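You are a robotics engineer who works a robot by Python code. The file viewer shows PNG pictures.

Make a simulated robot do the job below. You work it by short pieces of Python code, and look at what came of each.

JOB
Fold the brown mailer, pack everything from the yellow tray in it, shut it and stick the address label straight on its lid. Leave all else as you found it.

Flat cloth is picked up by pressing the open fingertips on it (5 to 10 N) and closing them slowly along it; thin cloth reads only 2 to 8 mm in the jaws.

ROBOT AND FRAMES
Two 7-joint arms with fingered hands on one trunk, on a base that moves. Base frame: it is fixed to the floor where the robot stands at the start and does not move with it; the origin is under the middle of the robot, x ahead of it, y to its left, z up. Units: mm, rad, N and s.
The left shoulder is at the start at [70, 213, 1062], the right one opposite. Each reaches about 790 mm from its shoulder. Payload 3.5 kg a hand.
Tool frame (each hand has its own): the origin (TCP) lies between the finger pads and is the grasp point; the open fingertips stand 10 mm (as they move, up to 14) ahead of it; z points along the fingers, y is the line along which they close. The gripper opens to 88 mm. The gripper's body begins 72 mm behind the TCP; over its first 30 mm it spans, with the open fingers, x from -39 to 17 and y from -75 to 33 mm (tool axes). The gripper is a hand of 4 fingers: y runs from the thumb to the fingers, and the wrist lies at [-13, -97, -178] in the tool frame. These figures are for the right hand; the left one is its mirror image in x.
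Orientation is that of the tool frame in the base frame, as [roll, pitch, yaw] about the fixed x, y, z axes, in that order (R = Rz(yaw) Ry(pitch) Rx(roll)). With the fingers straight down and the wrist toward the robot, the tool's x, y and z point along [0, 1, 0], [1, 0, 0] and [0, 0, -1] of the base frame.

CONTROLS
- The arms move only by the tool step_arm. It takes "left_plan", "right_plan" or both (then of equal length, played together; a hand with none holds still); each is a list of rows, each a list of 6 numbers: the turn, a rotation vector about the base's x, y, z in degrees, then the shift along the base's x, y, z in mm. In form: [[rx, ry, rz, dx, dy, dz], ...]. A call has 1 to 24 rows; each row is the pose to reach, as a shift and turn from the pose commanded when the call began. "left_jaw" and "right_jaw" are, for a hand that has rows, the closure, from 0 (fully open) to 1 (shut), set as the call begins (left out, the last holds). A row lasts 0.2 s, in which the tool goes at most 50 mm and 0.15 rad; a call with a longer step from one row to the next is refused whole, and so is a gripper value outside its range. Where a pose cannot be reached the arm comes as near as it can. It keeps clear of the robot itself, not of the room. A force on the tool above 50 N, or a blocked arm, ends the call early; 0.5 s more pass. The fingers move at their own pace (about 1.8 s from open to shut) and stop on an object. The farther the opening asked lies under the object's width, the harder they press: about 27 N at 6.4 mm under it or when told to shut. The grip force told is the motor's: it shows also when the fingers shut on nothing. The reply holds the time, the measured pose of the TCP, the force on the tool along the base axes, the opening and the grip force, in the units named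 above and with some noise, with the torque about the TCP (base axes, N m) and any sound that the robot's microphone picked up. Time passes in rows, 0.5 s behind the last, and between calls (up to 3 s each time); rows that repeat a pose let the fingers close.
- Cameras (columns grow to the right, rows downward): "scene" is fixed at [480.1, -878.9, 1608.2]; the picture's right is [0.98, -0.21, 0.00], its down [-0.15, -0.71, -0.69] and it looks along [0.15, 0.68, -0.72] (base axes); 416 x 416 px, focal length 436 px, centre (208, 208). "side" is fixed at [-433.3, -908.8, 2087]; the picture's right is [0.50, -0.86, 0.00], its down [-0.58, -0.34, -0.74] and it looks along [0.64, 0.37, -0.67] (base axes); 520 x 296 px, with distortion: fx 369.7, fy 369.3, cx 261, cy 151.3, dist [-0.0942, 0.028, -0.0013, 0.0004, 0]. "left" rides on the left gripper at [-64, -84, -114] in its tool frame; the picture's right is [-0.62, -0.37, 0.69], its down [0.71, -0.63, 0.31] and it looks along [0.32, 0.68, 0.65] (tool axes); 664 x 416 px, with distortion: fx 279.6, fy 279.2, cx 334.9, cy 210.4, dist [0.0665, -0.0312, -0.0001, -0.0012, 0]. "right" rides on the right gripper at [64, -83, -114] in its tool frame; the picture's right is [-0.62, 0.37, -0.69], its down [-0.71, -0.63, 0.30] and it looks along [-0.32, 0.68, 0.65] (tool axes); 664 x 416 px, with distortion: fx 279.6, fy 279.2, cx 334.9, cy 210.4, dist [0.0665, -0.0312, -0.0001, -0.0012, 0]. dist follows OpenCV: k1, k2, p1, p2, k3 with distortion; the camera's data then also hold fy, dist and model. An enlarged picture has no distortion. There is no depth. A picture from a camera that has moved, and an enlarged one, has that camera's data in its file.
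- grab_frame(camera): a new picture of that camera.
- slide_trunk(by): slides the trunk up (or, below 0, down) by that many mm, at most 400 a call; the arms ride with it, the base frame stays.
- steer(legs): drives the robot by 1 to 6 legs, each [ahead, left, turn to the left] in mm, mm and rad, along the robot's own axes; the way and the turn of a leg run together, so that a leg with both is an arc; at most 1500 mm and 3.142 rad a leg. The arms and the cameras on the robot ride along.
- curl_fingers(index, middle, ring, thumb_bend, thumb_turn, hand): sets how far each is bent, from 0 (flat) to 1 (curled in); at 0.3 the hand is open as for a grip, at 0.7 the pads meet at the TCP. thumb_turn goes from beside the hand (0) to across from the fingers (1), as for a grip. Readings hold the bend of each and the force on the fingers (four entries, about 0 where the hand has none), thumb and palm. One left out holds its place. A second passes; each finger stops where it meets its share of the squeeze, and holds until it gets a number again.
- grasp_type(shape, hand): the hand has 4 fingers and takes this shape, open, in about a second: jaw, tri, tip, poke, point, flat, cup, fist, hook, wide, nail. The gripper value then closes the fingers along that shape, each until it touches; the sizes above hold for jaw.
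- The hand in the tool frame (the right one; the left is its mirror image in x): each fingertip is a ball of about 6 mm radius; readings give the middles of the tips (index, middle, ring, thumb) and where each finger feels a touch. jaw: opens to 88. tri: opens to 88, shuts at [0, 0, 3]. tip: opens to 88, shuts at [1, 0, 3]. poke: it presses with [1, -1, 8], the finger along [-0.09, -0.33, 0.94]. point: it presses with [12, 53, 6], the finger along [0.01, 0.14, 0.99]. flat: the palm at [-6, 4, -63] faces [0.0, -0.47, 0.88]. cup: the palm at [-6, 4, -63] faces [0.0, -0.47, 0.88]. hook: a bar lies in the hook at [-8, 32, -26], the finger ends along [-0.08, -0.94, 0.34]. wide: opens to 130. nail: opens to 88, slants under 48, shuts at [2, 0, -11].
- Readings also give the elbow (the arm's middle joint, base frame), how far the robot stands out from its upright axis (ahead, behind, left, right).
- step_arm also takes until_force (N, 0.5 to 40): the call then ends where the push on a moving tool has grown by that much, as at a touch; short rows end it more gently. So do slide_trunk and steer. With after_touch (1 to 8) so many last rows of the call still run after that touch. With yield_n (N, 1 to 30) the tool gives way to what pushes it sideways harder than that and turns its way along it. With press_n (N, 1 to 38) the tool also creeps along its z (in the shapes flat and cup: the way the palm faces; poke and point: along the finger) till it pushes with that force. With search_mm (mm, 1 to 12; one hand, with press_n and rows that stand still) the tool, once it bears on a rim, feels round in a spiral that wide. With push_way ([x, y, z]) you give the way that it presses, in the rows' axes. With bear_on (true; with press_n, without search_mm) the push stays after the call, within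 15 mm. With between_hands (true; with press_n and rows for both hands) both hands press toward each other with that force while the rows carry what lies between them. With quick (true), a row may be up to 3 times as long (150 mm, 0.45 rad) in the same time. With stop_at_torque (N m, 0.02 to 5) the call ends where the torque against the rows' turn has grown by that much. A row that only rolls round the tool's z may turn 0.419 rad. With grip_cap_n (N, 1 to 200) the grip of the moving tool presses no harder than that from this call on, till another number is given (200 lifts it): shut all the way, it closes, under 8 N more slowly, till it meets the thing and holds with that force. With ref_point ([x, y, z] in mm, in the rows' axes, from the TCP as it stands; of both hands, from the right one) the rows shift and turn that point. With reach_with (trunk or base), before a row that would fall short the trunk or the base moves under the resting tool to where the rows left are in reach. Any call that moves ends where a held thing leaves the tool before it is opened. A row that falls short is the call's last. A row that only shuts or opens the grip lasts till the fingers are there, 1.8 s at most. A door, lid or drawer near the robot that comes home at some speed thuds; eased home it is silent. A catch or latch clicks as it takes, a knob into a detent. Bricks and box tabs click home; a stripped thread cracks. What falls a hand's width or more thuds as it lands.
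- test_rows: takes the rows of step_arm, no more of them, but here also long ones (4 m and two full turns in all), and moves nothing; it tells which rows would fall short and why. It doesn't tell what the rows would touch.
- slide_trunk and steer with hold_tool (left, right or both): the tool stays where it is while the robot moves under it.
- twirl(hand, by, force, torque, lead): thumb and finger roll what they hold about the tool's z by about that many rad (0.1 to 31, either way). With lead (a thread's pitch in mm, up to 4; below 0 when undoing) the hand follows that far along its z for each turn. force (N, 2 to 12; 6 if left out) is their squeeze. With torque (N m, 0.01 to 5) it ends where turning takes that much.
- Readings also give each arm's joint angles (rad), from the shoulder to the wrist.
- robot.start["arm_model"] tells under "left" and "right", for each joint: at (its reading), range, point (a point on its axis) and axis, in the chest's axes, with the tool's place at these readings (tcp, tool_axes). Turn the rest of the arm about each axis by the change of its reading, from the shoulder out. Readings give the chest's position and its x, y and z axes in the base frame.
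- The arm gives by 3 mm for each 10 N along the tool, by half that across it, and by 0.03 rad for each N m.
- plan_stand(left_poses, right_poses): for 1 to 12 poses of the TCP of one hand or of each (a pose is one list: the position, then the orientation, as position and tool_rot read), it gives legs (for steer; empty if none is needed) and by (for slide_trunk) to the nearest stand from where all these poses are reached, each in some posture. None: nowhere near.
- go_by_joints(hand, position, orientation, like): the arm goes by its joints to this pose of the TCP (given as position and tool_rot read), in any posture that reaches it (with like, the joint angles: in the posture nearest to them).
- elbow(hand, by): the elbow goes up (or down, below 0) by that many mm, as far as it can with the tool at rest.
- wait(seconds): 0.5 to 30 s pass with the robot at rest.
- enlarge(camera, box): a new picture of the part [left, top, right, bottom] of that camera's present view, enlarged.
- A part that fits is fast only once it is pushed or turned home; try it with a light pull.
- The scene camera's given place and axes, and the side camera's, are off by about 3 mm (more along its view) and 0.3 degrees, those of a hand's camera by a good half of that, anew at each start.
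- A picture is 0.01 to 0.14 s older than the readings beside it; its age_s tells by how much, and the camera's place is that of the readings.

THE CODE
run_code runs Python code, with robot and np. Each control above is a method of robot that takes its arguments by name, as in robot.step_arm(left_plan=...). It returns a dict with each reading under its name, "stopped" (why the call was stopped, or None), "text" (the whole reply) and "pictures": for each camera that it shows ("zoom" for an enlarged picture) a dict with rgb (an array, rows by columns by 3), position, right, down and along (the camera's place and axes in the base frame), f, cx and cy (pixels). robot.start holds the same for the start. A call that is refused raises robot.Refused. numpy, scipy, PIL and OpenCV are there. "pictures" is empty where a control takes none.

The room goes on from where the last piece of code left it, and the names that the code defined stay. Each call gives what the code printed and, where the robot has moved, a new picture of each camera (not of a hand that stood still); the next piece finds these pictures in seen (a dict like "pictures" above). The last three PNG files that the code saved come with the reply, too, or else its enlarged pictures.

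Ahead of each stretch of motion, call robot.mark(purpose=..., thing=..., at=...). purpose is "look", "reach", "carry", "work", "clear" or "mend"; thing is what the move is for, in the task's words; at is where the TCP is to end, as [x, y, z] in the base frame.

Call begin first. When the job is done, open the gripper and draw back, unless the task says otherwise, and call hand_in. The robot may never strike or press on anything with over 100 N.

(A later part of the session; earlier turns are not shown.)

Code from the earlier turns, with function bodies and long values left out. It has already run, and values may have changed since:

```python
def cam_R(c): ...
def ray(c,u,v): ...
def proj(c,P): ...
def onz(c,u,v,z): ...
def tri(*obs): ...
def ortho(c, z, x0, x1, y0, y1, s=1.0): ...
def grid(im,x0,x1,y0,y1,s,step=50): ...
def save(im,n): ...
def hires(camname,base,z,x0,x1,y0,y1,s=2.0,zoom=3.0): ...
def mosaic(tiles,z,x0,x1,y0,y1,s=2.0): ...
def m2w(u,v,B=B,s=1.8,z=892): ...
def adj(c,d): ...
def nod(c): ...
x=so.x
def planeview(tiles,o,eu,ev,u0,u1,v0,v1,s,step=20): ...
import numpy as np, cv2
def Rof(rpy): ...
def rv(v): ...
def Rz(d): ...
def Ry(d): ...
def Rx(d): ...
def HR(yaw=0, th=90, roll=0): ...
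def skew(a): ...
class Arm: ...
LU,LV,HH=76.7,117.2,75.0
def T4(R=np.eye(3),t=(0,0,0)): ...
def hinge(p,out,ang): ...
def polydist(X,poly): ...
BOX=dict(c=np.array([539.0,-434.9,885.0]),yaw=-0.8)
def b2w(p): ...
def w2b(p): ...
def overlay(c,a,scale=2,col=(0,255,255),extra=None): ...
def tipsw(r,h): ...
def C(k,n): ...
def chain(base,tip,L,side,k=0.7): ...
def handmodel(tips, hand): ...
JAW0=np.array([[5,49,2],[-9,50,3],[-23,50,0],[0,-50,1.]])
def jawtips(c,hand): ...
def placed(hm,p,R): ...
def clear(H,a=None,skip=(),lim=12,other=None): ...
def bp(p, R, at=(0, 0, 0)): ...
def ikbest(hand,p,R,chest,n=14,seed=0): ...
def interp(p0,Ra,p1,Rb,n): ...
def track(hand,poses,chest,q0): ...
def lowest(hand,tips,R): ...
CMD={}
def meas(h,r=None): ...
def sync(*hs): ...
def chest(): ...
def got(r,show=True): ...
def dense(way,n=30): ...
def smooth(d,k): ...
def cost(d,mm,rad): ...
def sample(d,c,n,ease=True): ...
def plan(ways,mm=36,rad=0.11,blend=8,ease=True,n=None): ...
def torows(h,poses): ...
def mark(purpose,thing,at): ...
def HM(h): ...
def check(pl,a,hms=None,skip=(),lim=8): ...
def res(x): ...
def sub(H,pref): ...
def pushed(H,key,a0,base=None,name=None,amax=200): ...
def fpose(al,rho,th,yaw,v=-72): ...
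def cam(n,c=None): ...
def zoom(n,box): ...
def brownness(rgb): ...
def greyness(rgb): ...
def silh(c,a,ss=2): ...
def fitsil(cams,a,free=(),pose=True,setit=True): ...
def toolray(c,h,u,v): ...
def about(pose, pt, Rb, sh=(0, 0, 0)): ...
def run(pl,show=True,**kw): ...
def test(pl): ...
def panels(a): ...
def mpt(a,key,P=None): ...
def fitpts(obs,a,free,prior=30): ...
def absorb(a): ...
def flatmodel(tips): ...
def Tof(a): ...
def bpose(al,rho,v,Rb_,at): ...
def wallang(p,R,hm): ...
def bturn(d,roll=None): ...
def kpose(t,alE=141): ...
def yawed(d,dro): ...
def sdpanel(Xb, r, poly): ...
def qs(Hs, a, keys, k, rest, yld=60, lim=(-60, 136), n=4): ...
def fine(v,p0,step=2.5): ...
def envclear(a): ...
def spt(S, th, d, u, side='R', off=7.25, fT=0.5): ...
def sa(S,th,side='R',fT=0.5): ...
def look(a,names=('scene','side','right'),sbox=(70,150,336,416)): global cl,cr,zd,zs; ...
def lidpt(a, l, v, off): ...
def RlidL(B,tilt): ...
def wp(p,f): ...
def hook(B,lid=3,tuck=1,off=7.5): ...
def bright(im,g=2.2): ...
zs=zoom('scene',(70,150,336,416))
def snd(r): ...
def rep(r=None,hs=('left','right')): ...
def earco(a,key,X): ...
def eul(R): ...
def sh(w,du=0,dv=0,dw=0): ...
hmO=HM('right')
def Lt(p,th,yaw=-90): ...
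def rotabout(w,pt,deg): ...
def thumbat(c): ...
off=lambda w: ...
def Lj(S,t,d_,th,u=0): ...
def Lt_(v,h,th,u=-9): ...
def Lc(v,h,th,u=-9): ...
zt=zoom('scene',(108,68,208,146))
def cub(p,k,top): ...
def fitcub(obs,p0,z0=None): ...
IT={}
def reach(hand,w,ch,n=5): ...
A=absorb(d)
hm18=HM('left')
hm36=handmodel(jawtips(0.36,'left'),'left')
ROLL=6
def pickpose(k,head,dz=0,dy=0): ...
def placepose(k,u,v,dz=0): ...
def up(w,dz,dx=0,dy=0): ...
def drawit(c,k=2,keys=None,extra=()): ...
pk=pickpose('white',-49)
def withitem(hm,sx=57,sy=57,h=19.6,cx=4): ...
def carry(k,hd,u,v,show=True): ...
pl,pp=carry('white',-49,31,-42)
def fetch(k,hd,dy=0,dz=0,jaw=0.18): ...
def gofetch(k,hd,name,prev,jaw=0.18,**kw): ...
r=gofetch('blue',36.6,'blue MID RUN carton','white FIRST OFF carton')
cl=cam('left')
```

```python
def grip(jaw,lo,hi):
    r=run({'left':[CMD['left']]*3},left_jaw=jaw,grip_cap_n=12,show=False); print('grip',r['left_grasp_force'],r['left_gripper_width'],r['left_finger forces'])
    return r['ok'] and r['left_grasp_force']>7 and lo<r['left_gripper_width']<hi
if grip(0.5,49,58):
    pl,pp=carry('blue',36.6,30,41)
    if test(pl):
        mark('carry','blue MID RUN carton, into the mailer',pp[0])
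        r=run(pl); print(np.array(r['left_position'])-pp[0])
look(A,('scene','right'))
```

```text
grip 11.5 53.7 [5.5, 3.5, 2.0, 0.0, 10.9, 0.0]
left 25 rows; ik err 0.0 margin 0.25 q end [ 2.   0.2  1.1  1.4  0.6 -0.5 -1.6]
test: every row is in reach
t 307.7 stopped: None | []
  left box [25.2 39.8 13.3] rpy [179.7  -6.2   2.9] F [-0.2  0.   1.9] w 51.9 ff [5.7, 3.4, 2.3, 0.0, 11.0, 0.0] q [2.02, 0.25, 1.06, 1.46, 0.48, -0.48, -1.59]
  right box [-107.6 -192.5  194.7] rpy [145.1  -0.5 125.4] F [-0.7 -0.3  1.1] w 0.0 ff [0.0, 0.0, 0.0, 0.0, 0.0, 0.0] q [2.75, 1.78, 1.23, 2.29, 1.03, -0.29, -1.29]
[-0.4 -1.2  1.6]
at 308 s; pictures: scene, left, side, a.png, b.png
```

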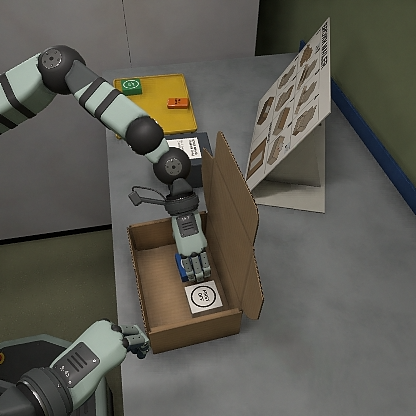

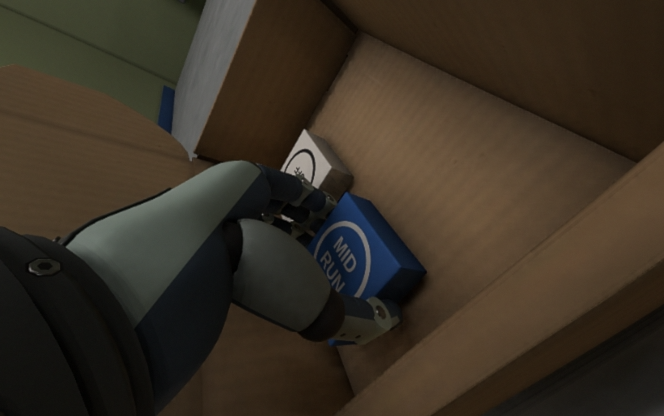

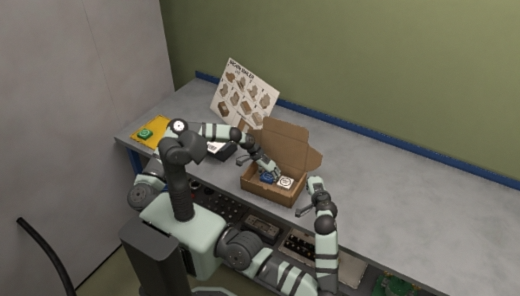

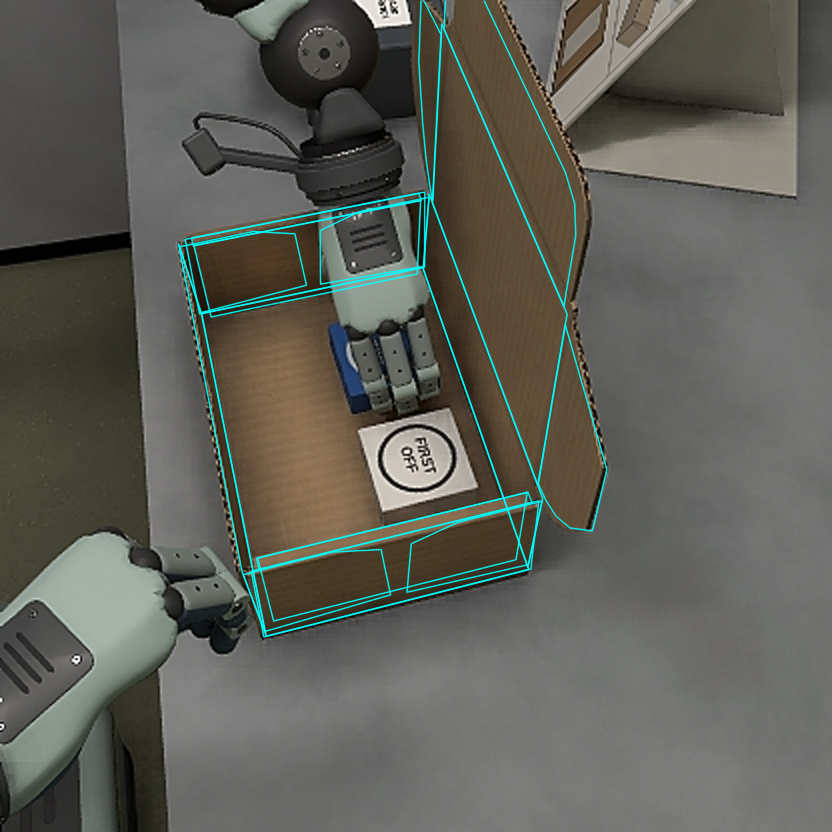

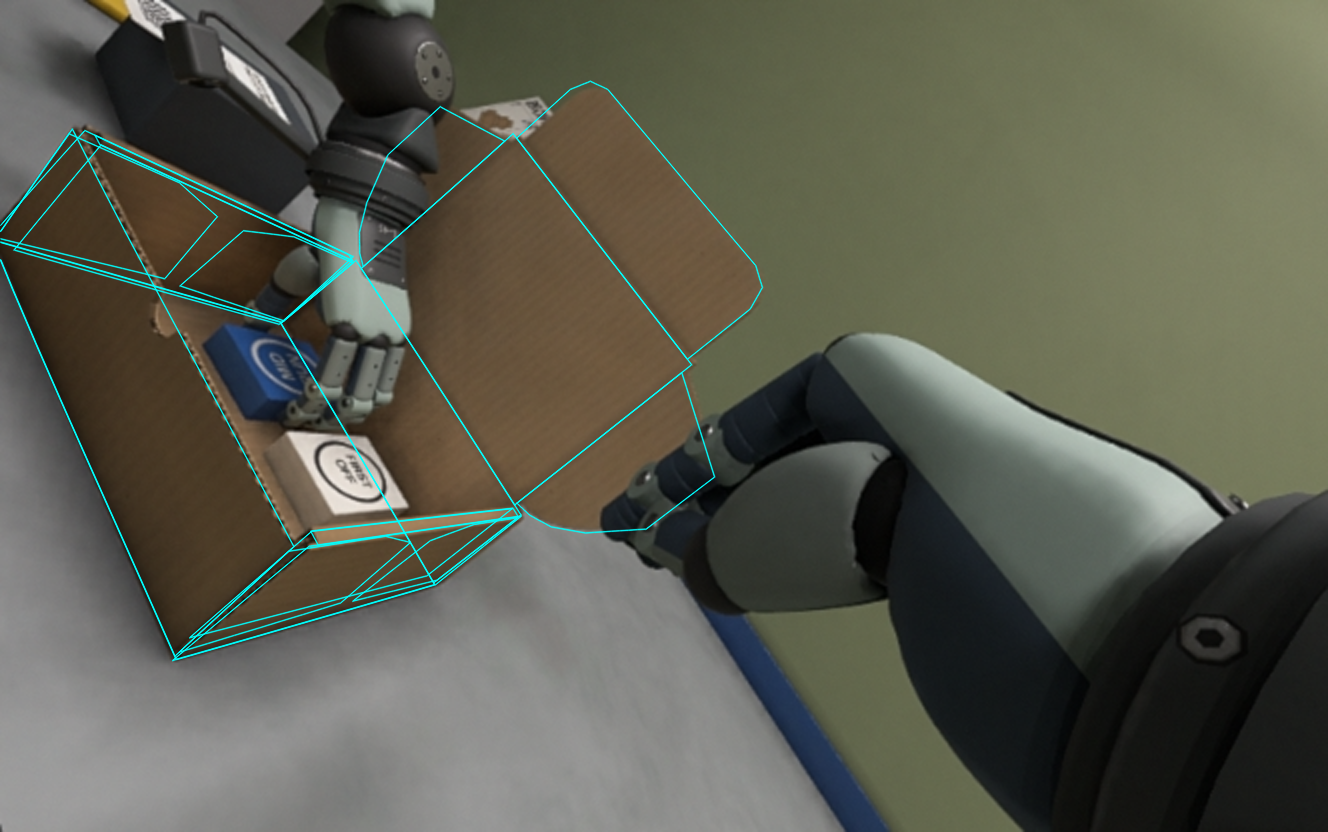

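```python
def oz(c,s,u,v,z): return onz(c,(u+.5)/s-.5,(v+.5)/s-.5,z)
print([oz(zt,3,*a).round(1) for a in [(73,385,889),(88,385,890.5),(97,420,882.3)]])
print('white in box',[w2b(oz(zs,2,u,v,900.6)).round(1) for u,v in [(359,429),(451,408),(476,486),(382,511)]])
print('blue',w2b(oz(zs,2,328,325,900.6)).round(1),w2b(oz(zs,2,350,397,900.6)).round(1))
hm25=handmodel(jawtips(0.22,'left'),'left')
pk=pickpose('green',-0.6,1,2); X,rr,nn=placed(hm25,*pk); m=(X[:,2]-rr<892); print((X[m,0]-rr[m]).min(),[ (pk[0]+pk[1]@t).round(1) for t in jawtips(0.22,'left')],cub(IT['green'],1,0),cub(IT['green'],0,0))
```

```text
[array([458.9, 336.4, 889. ]), array([462.5, 333.1, 890.5]), array([463.3, 330.5, 882.3])]
white in box [array([  2. , -12.7,  19.6]), array([ 59.9, -12.7,  19.6]), array([ 59.1, -68.9,  19.6]), array([  2. , -70.4,  19.6])]
blue [ 0.8 69.4 19.6] [ 1.9 11.4 19.6]
465.98939508390714 [array([553.2, 315.3, 892.3]), array([554.2, 329.3, 893. ]), array([554.3, 342.9, 897.4]), array([473.2, 321. , 893.6])] [483.4 353.6 881.7] [540.7 353.  881.7]
at 308 s; pictures: none, as the robot has not moved
```

```python
r=gofetch('green',-0.6,'green LAST OFF carton','blue MID RUN carton',jaw=0.22,dy=1.5,dz=0)
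cl=cam('left'); save(drawit(cl,keys=['green','orange']),'a.png')
```

```text
left 28 rows; ik err 0.0 margin 0.18 q end [ 2.3  1.3  0.7  0.9  0.9 -0.3 -1.9]
test: every row is in reach
t 314.8 stopped: None | []
  left box [ 13.5 727.4  14.7] rpy [179.6  -6.1  89. ] F [ 0.  -1.1 -0.1] w 69.1 ff [0.0, 0.0, 0.0, 0.1, 0.0, 0.1] q [2.45, 1.29, 0.57, 1.0, 0.88, -0.38, -1.81]
  right box [-107.  -189.9  195.7] rpy [145.2  -0.3 125.4] F [-0.5 -0.9  0.5] w 0.0 ff [0.0, 0.1, 0.0, 0.0, 0.1, 0.0] q [2.75, 1.78, 1.22, 2.29, 1.03, -0.29, -1.3]
[ 1.1 -0.3  1.7]
at 315 s; pictures: scene, left, side, a.png
```

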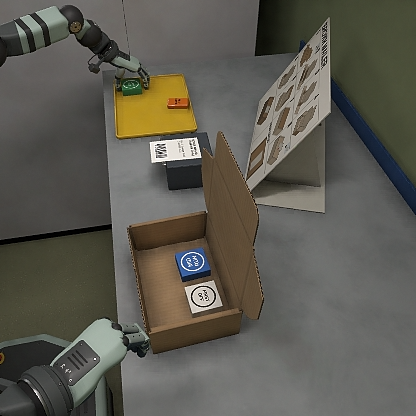

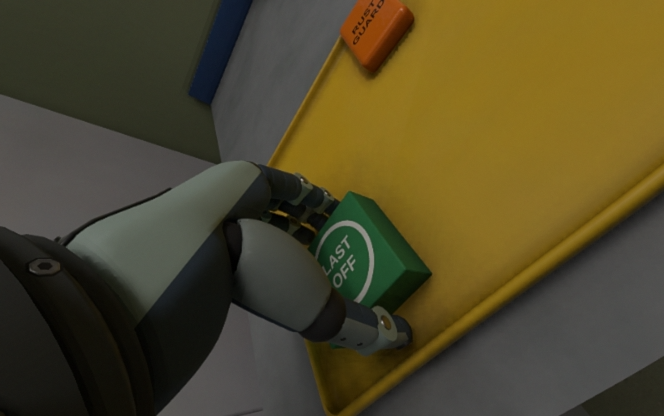

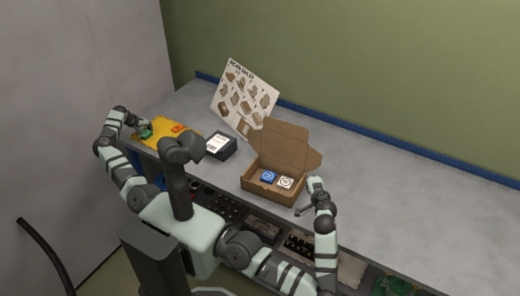

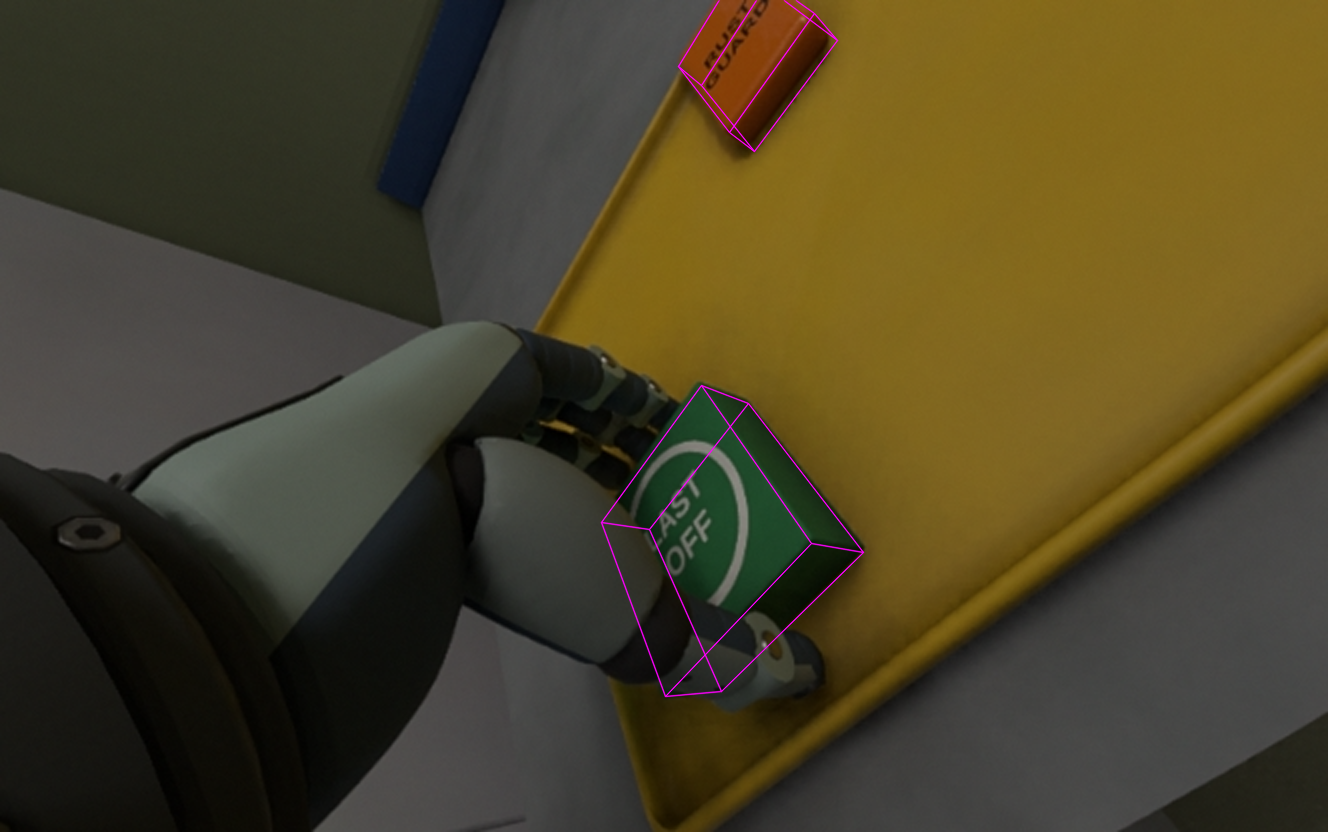

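```python
if grip(0.5,49,58):
    pl,pp=carry('green',-0.6,-33,-42)
    if test(pl):
        mark('carry','green LAST OFF carton, into the mailer',pp[0])
        r=run(pl); print(np.array(r['left_position'])-pp[0])
look(A,('scene','left'))
hm42=handmodel(jawtips(0.4,'left'),'left')
pk=pickpose('orange',80); print([ (pk[0]+pk[1]@t).round(1) for t in jawtips(0.4,'left')])
```

```text
grip 11.8 52.8 [6.6, 3.2, 1.5, 0.0, 11.2, 0.1]
left 27 rows; ik err 0.0 margin 0.19 q end [ 2.   0.1  1.2  1.5  0.6 -0.3 -1.4]
test: every row is in reach
t 323.3 stopped: None | []
  left box [-36.8 -42.4  12.4] rpy [179.7  -5.8   3. ] F [-0.1  0.  -0.1] w 52.7 ff [6.2, 3.2, 2.1, 0.0, 11.4, 0.0] q [2.05, 0.07, 1.12, 1.54, 0.46, -0.34, -1.37]
  right box [-107.5 -193.3  194.4] rpy [145.2  -0.4 125.5] F [-0.1 -0.1  0.3] w 0.0 ff [0.0, 0.0, 0.0, 0.0, 0.0, 0.0] q [2.75, 1.77, 1.23, 2.29, 1.03, -0.29, -1.29]
[ 0.5 -0.4  0.7]
[array([649.6, 242.8, 889.5]), array([635.9, 245.8, 890.3]), array([622.5, 248.1, 894.8]), array([633.6, 180. , 890.6])]
at 323 s; pictures: scene, left, side, a.png, b.png
```

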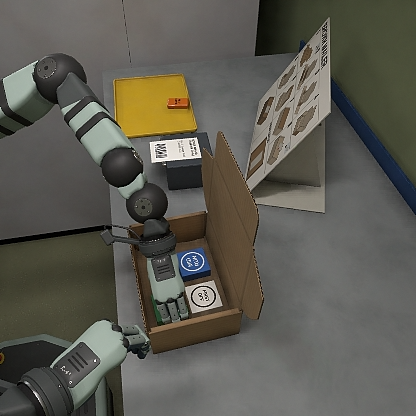

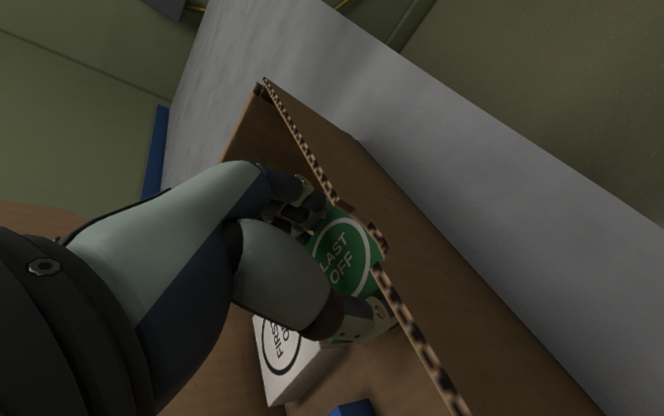

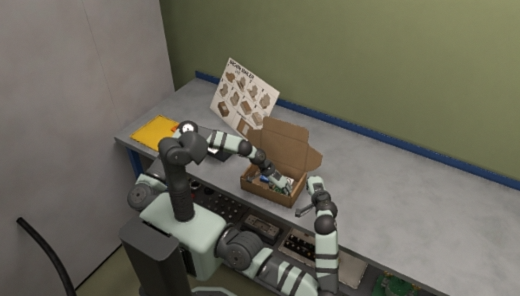

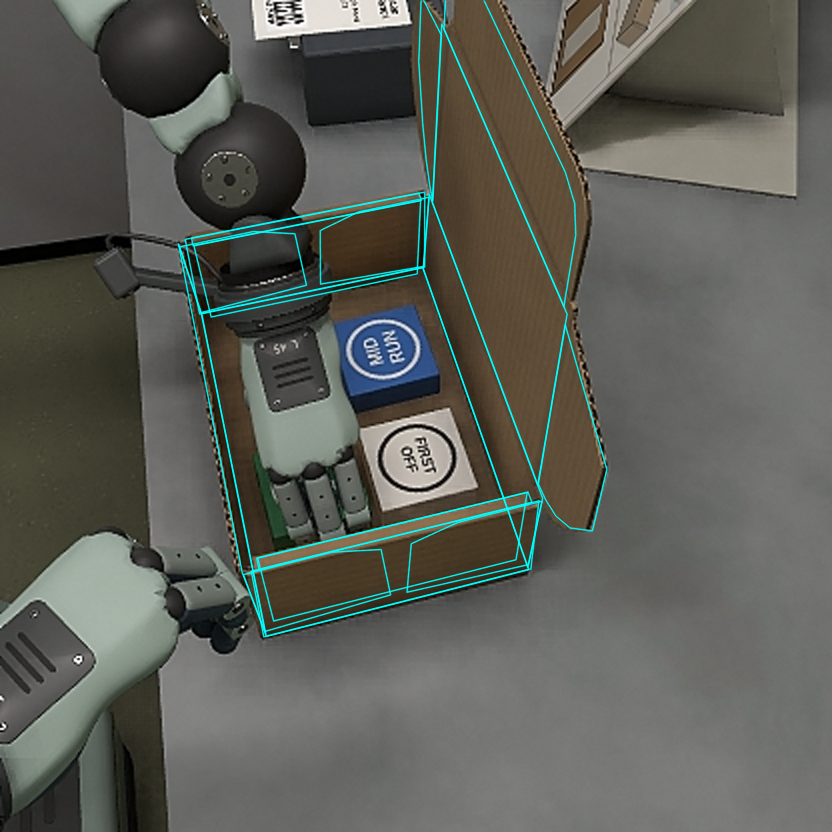

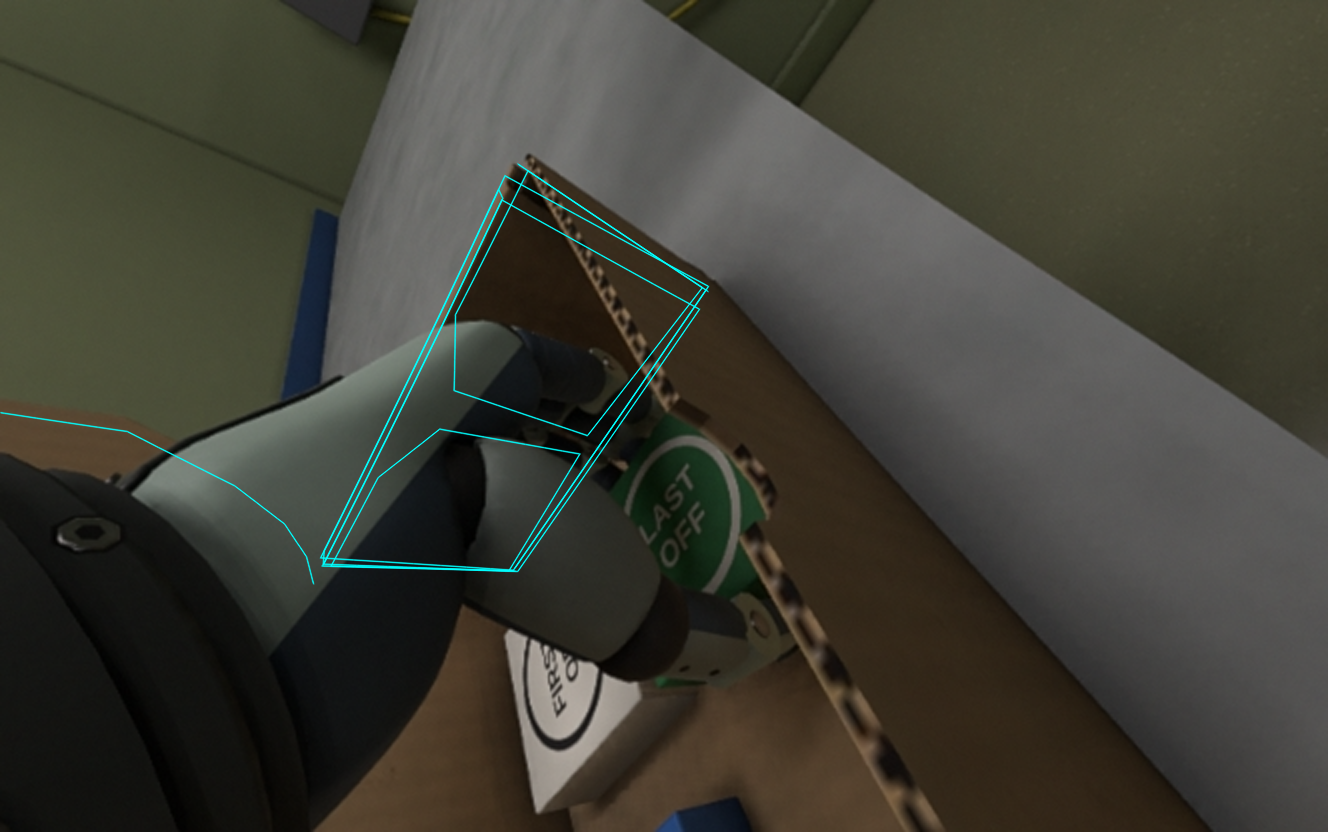

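```python
ROLL=0
pl,pk=fetch('orange',80,dz=-1.2)
if test(pl):
    rows=pl['left']
    mark('clear','green LAST OFF carton',rows[6][0]); r=run({'left':rows[:7]},left_jaw=0.2,show=False)
    if r['ok']:
        mark('reach','orange RUST GUARD sachet in the yellow tray',pk[0]); r=run({'left':rows[7:]},left_jaw=0.38); print(np.array(r['left_position'])-pk[0],tipsw(r,'left').round(1))
cl=cam('left'); save(drawit(cl,keys=['orange']),'a.png')
```

```text
left 35 rows; ik err 0.0 margin 0.14 q end [ 1.9  0.4  0.1  0.5  1.  -0.6  0.1]
test: every row is in reach
Traceback (most recent call last):
  File "code187", line 7, in <module>
    mark('reach','orange RUST GUARD sachet in the yellow tray',pk[0]); r=run({'left':rows[7:]},left_jaw=0.38); print(np.array(r['left_position'])-pk[0],tipsw(r,'left').round(1))
                                                                         ~~~^^^^^^^^^^^^^^^^^^^^^^^^^^^^^^^^^
Refused: row 11 steps farther than a row can; nothing moved
at 325 s; pictures: scene, left, side
```

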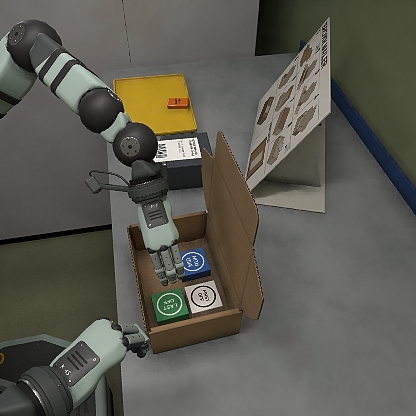

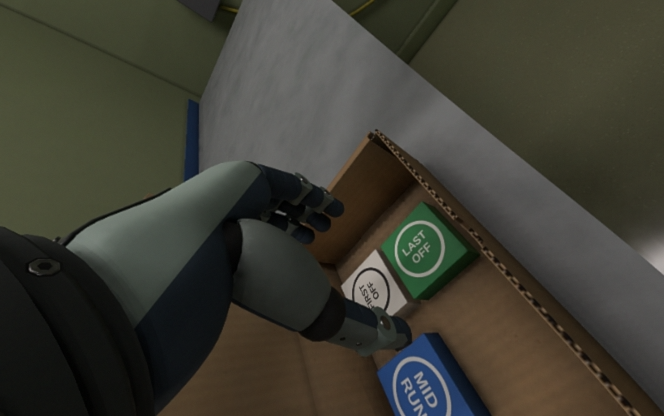

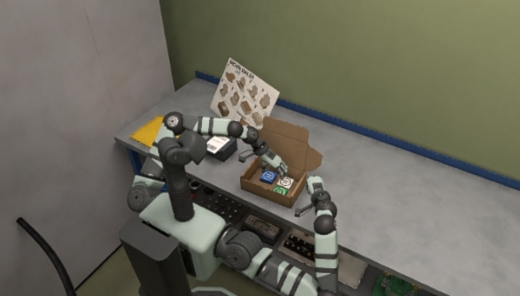

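```python
h0=-87; hd=80; Rm=lambda f:HR(h0+(hd-h0)*f,90,0)
way=[(np.array([522,-200,1012.]),Rm(0.3)),(np.array([555,80,1005.]),Rm(0.78)),up(pk,70,-3,-10),up(pk,22)]
pl=plan({'left':way},mm=38,rad=0.115,blend=12); pl['left']+=interp(*pl['left'][-1],*pk,3)
check(pl,A,hms={'left':hm18},skip=('base','table'),lim=10)
if test(pl):
    mark('reach','orange RUST GUARD sachet in the yellow tray',pk[0]); r=run(pl,left_jaw=0.38); print(np.array(r['left_position'])-pk[0],tipsw(r,'left').round(1))
cl=cam('left'); save(drawit(cl,keys=['orange']),'a.png')
```

```text
left 29 rows; ik err 0.0 margin 0.12 q end [ 1.8  0.3  0.1  0.5  1.  -0.6  0.1]
test: every row is in reach
t 332.1 stopped: None | []
  left box [132.5 611.9  13.2] rpy [179.7  -0.1 169.8] F [0.1 1.3 3.5] w 55.1 ff [0.0, 1.5, 0.0, 0.0, 1.6, 0.0] q [1.81, 0.35, 0.22, 0.39, 1.12, -0.59, 0.0]
  right box [-107.8 -192.3  194.5] rpy [145.2  -0.4 125.5] F [-0.4  0.9  0.1] w 0.0 ff [0.0, 0.1, 0.0, 0.0, 0.1, 0.1] q [2.75, 1.78, 1.23, 2.29, 1.03, -0.3, -1.29]
[ 0.1 -1.2  2.6] [[650.1 242.6 890.8]
 [637.3 246.3 891.2]
 [622.9 248.6 894.4]
 [632.9 178.  891.2]]
at 332 s; pictures: scene, left, side, a.png
```

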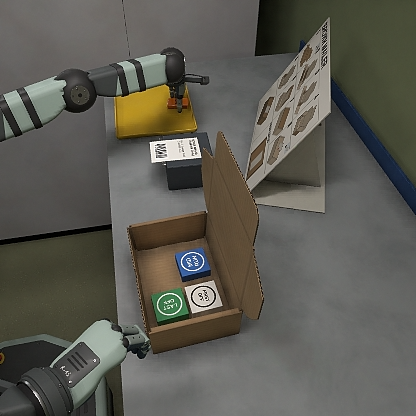

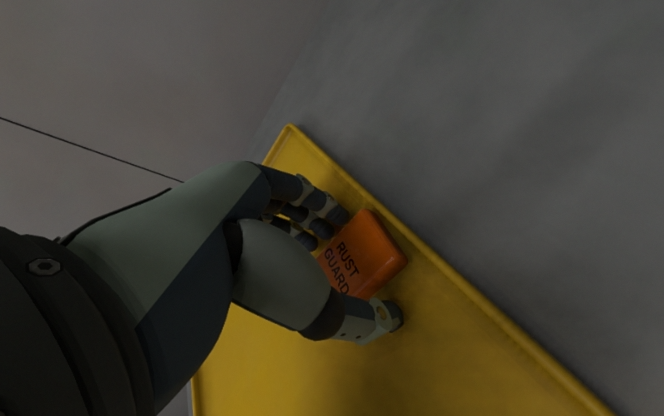

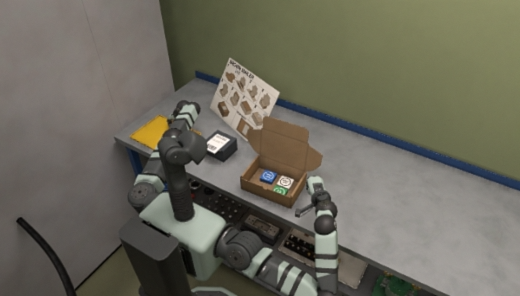

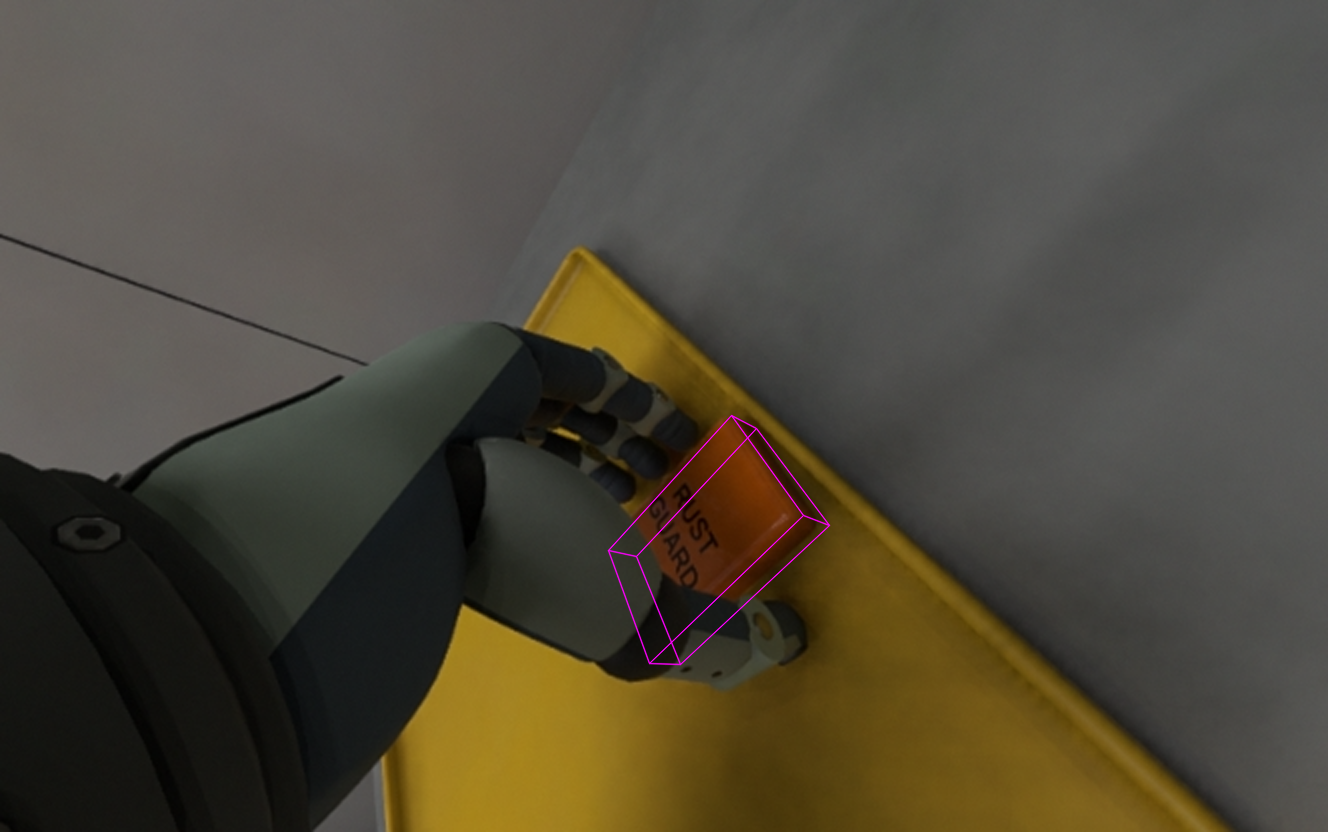

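```python
def carry(k,hd,u,v,show=True):
    pk=CMD['left']; pp=placepose(k,u,v,-0.5); h1=BOX['yaw']-90
    def Rm(f): return HR(hd+(h1-hd)*f,90,ROLL)
    way=[up(pk,45),(np.array([555,80,1005.]),Rm(0.25)),(np.array([515,-200,1012.]),Rm(0.75)),up(pp,112,0,12),up(pp,60),up(pp,14)]
    pl=plan({'left':way},mm=38,rad=0.115,blend=12); pl['left']+=interp(*pl['left'][-1],*pp,3)
    if show: check(pl,A,hms={'left':withitem(handmodel(jawtips(0.58,'left'),'left'),60,38,12)},skip=('base','table'),lim=10)
    return pl,pp
r=run({'left':[up(CMD['left'],1)]*4},left_jaw=0.72,grip_cap_n=12); print(r['left_grasp_force'],r['left_gripper_width'],r.get('left_touch'))
if r['ok'] and r['left_grasp_force']>7 and 30<r['left_gripper_width']<41:
    pl,pp=carry('orange',80,-33.5,40)
    if test(pl):
        mark('carry','orange RUST GUARD sachet, into the mailer',pp[0])
        r=run(pl); print(np.array(r['left_position'])-pp[0])
look(A,('scene','left'))
```

```text
t 333.4 stopped: None | []
  left box [132.5 611.6  13.2] rpy [179.7  -0.1 169.8] F [-0.4 -0.3  2.1] w 34.3 ff [7.5, 3.4, 1.8, 0.0, 12.3, 0.0] q [1.81, 0.35, 0.19, 0.38, 1.11, -0.62, 0.01]
  right box [-107.7 -192.2  194.5] rpy [145.2  -0.4 125.5] F [-0.2 -0.6 -0.4] w 0.0 ff [0.1, 0.0, 0.1, 0.0, 0.1, 0.0] q [2.75, 1.78, 1.23, 2.29, 1.03, -0.3, -1.29]
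11.7 34.3 [[-6.0, 20.0, 4.0], [8.6, 17.9, 2.5], [22.3, 18.3, 0.1], [-1.4, -21.5, 2.9]]
left 32 rows; ik err 0.0 margin 0.20 q end [ 2.1  0.3  1.1  1.7  0.5 -0.4 -1.4]
test: every row is in reach
t 341.0 stopped: None | []
  left box [-38.3  40.9  12.7] rpy [179.7  -0.2   3.1] F [ 0.3  0.6 -0.9] w 32.7 ff [6.7, 3.6, 1.5, 0.1, 11.9, 0.0] q [2.15, 0.26, 0.93, 1.7, 0.3, -0.46, -1.35]
  right box [-107.5 -192.5  194.4] rpy [145.2  -0.4 125.5] F [ 0.1 -0.1  0.9] w 0.0 ff [0.0, 0.1, 0.0, 0.1, 0.0, 0.0] q [2.75, 1.78, 1.23, 2.29, 1.03, -0.29, -1.29]
[-0.9  0.8  3.4]
at 341 s; pictures: scene, left, side, a.png, b.png
```

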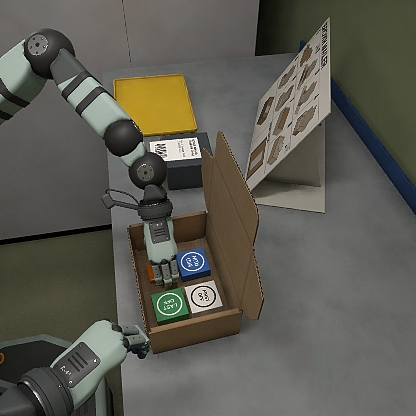

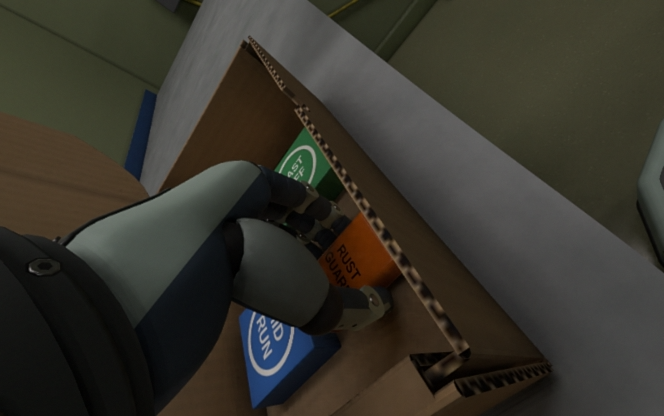

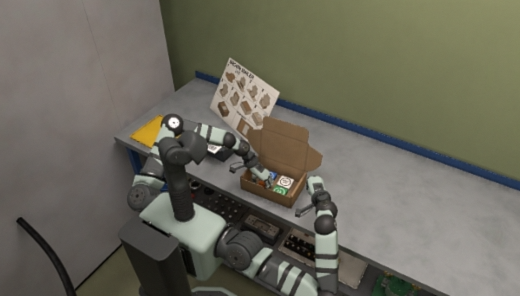

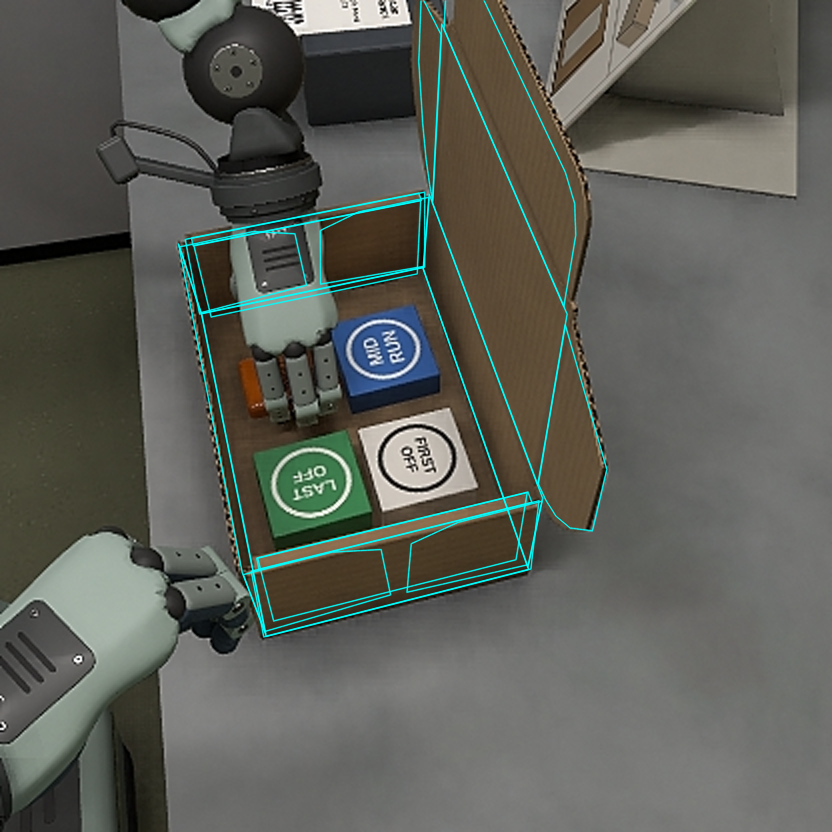

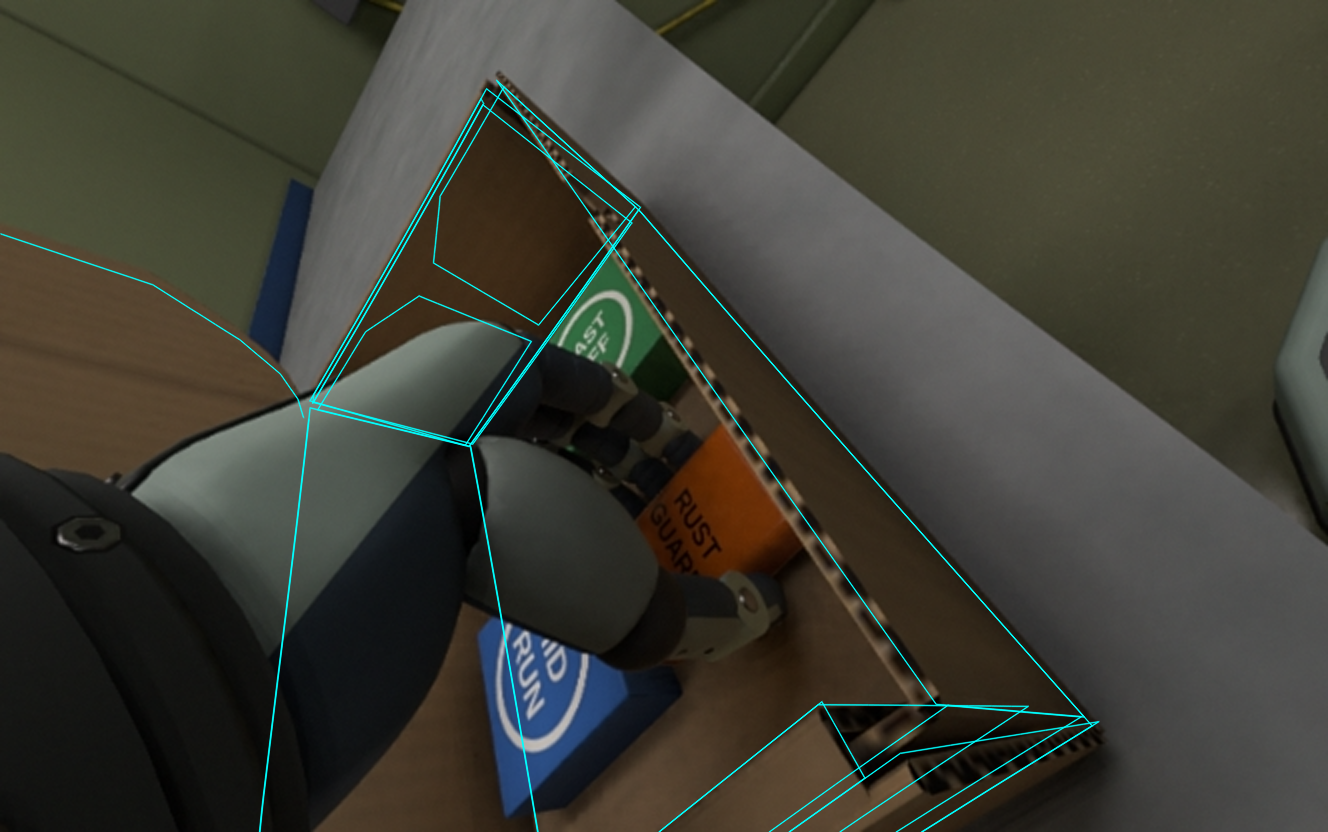

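```python
cr=cam('right'); cl=cam('left')
def toolpt(c,h,uv,x):
    p,R=meas(h); o=R.T@(c['position']-p); d_=R.T@ray(c,(uv[0]+.5)/2-.5,(uv[1]+.5)/2-.5); return (o+d_*(x-o[0])/d_[0]).round(1)
print('c=0',[toolpt(cr,'right',uv,x) for uv,x in [((736,374),14),((699,385),12.5),((682,407),5)]])
print('c=1',[toolpt(cr,'right',uv,x) for uv,x in [((705,433),14),((645,478),12.5),((622,517),5)]])
print('c=.18',[toolpt(cl,'left',uv,x) for uv,x in [((606,358),-14),((652,388),-12.5),((671,412),-5)]])
print('thumb c=0',[toolpt(cr,'right',uv,x) for uv,x in [((690,625),2),((572,665),9),((527,722),0)]])
hmO=handmodel(jawtips(0,'right'),'right'); print([hmO[0][hmO[2]==n][0].round(1) for n in ('index1','index2','index3','thumb2','thumb3')])
```

```text
Traceback (most recent call last):
  File "code190", line 4, in <module>
    print('c=0',[toolpt(cr,'right',uv,x) for uv,x in [((736,374),14),((699,385),12.5),((682,407),5)]])
                 ~~~~~~^^^^^^^^^^^^^^^^^
  File "code190", line 3, in toolpt
    p,R=meas(h); o=R.T@(c['position']-p); d_=R.T@ray(c,(uv[0]+.5)/2-.5,(uv[1]+.5)/2-.5); return (o+d_*(x-o[0])/d_[0]).round(1)
                                             ~~~^~~~~~~~~~~~~~~~~~~~~~~~~~~~~~~~~~~~~~~
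ValueError: matmul: Input operand 1 has a mismatch in its core dimension 0, with gufunc signature (n?,k),(k,m?)->(n?,m?) (size 2 is different from 3)
at 341 s; pictures: none, as the robot has not moved
```

```python
def toolpt(c,h,uv,x):
    p,R=meas(h); o=R.T@(c['position']-p); d_=R.T@ray(c,(uv[0]+.5)/2-.5,(uv[1]+.5)/2-.5)[1]; return (o+d_*(x-o[0])/d_[0]).round(1)
print('c=0',[toolpt(cr,'right',uv,x) for uv,x in [((736,374),14),((699,385),12.5),((682,407),5)]])
print('c=1',[toolpt(cr,'right',uv,x) for uv,x in [((705,433),14),((645,478),12.5),((622,517),5)]])
print('c=.18',[toolpt(cl,'left',uv,x) for uv,x in [((606,358),-14),((652,388),-12.5),((671,412),-5)]])
print('thumb c=0',[toolpt(cr,'right',uv,x) for uv,x in [((690,625),2),((572,665),9),((527,722),0)]])
hmO=handmodel(jawtips(0,'right'),'right'); print([hmO[0][hmO[2]==n][0].round(1) for n in ('index1','index2','index3','thumb2','thumb3')])
```

```text
c=0 [array([ 14. ,  36.8, -29.3]), array([ 12.5,  44.7, -10.4]), array([ 5. , 51.5,  6.9])]
c=1 [array([ 14. ,  11.7, -28.7]), array([12.5,  3.8, -9.7]), array([5. , 0.7, 5.2])]
c=.18 [array([-14. ,  37.9, -31.8]), array([-12.5,  36.4, -13.7]), array([-5. , 42.9,  4.7])]
thumb c=0 [array([  2. , -34.3, -35.2]), array([  9., -46., -15.]), array([  0. , -52.6,   6.1])]
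[array([  8.,  26., -66.]), array([  6.3,  44.2, -30.5]), array([  5.5,  48.6, -10. ]), array([  1.7, -35.1, -43.8]), array([  0.6, -44.6, -15.2])]
at 341 s; pictures: none, as the robot has not moved
```

```python
def Rflap(s,be,ga=0):
    b=np.radians(be); z=np.array([np.cos(b),-s*np.sin(b),0]); y=np.array([np.sin(b),s*np.cos(b),0]); return Ry(ga)@np.c_[np.cross(y,z),y,z]
FD=np.array([0,np.sin(np.radians(20)),np.cos(np.radians(20))]); FN=np.array([0,-FD[2],FD[1]])
def tipO(s): return np.array([9.*s,50,2])          # middle of the three open fingertips
def edgeO(s,o=20): return tipO(s)-o*FD+6.8*FN
HINGE=lambda a:np.array([LU,0,-1.2])+HH*np.array([np.cos(np.radians(a['B'])),0,np.sin(np.radians(a['B']))])
def lidfr(phi,l,aa,v,a=None):
    # phi: lid above the horizontal (0 = shut), l along the lid, aa off its inner face
    f=np.radians(phi); return HINGE(a or A)+l*np.array([-np.cos(f),0,np.sin(f)])+aa*np.array([-np.sin(f),0,-np.cos(f)])+[0,v,0]
PH0=180-A['B']-A['lid']; L0=90
def fE(s,aa,b,be,phi=None,l=L0,o=20): return bp(lidfr(PH0 if phi is None else phi,l,aa,s*(107.6+b)),Rflap(s,be),edgeO(s,o))
def fT(s,al,d_,be,phi=None,l=L0,ga=0):
    r=np.radians(al); return bp(lidfr(PH0 if phi is None else phi,l,d_*np.sin(r)-7.25*np.cos(r),s*(107.6+d_*np.cos(r)+7.25*np.sin(r))),Rflap(s,be,ga),tipO(s))
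def flapway(s): return [fE(s,-14,92,78),fE(s,-18,68,80),fE(s,22,67,80),fE(s,30,60,56),fE(s,41,50,43),fE(s,53,35,37),fT(s,80,45,36),fT(s,102,45,36),fT(s,102,45,36,70),fT(s,102,45,36,47)]
thO=np.array([0,-50,1.2])
def tuckT(phi,tau,s_,th,v=0):
    f=np.radians(phi); k=lidfr(phi,149,0,v); g=np.radians(phi-tau); dr=np.array([-np.cos(g),0,np.sin(g)]); nn=np.array([np.sin(g),0,np.cos(g)])
    return bp(k+s_*dr+7.75*nn,HR(0,th),thO)
tuckway=[tuckT(47,0,55,80),tuckT(45,50,52,80),tuckT(42,106,45,76),tuckT(22,106,38,78),bp((-45,0,84),HR(0,80),JAW0[1])]
wallL=bp((0,115.5,82),HR(-90,88),tipO(1))
labL=[(np.array([532,-76,954.]),HR(-3.5,22)),bp((-48,0,115),HR(0,22))]
import warnings
for bx,by in ((-110,-380),(-70,-400),(-70,-340),(-30,-380)):
    ch=(bx,by,1062); f=lambda h,ws:[None if (x:=reach(h,w,ch,3)) is None else float(x) for w in ws]
    print(bx,by,'\n L',f('left',flapway(1)[1::2]),f('left',[wallL]+labL),'\n R',f('right',flapway(-1)[1::2]),f('right',tuckway))
```

```text
-110 -380 
 L [1.07, 0.77, 0.73, 0.67, 0.46] [0.59, 0.44, 0.28] 
 R [0.47, 0.7, 0.42, 0.58, 0.48] [0.02, 0.02, 0.02, 0.02, 0.03]
-70 -400 
 L [1.06, 0.58, 0.53, 0.54, 0.36] [0.78, 0.42, 0.16] 
 R [0.45, 0.61, 0.55, 0.53, 0.34] [0.02, 0.02, 0.03, 0.05, 0.03]
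-70 -340 
 L [1.02, 0.6, 0.59, 0.47, 0.29] [0.68, 0.55, 0.17] 
 R [0.42, 0.57, 0.47, 0.47, 0.32] [0.02, 0.03, 0.03, 0.03, 0.03]
-30 -380 
 L [0.83, 0.42, 0.39, 0.39, 0.2] [0.66, 0.44, 0.03] 
 R [0.41, 0.48, 0.37, 0.35, 0.17] [0.02, 0.03, 0.03, 0.02, 0.03]
at 341 s; pictures: none, as the robot has not moved
```

```python
def tuckT(phi,tau,s_,th,v=0,hd=0):
    k=lidfr(phi,149,0,v); g=np.radians(phi-tau); dr=np.array([-np.cos(g),0,np.sin(g)]); nn=np.array([np.sin(g),0,np.cos(g)])
    return bp(k+s_*dr+7.75*nn,HR(hd,th),thO)
for bx,by,bz in ((-90,-390,1062),(-90,-390,1160),(-90,-390,1230)):
    ch=(bx,by,bz); f=lambda h,ws:[None if (x:=reach(h,w,ch,3)) is None else float(x) for w in ws]
    print(bx,by,bz,'\n L',f('left',flapway(1)[1::2]),f('left',[wallL]+labL),'\n R',f('right',flapway(-1)[1::2]))
    for hd,th in ((0,78),(0,62),(20,75),(35,75)):
        print('   ',hd,th,f('right',[tuckT(47,0,55,th,0,hd),tuckT(42,106,45,th,0,hd),tuckT(22,106,38,th,0,hd),bp((-45,0,84),HR(hd,th),JAW0[1])]))
```

```text
-90 -390 1062 
 L [1.06, 0.68, 0.64, 0.61, 0.41] [0.72, 0.42, 0.22] 
 R [0.46, 0.65, 0.4, 0.6, 0.41]
    0 78 [0.02, 0.02, 0.02, 0.03]
    0 62 [0.02, 0.05, 0.03, 0.12]
    20 75 [0.03, 0.03, 0.03, 0.04]
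    35 75 [0.06, 0.04, 0.03, 0.04]
-90 -390 1160 
 L [0.85, 0.77, 0.67, 0.56, 0.36] [0.72, 0.59, 0.17] 
 R [0.4, 0.53, 0.65, 0.67, 0.49]
    0 78 [0.02, 0.02, 0.03, 0.04]
    0 62 [0.05, 0.04, 0.04, 0.32]
    20 75 [0.03, 0.03, 0.03, 0.03]
    35 75 [0.04, 0.03, 0.03, 0.03]
-90 -390 1230 
 L [0.72, 0.71, 0.61, 0.54, 0.35] [0.7, 0.38, 0.17] 
 R [0.31, 0.95, 0.65, 0.6, 0.43]
    0 78 [0.02, 0.03, 0.04, 0.06]
    0 62 [0.03, 0.07, 0.45, 0.66]
    20 75 [0.03, 0.03, 0.03, 0.04]
    35 75 [0.03, 0.03, 0.03, 0.07]
at 341 s; pictures: none, as the robot has not moved
```

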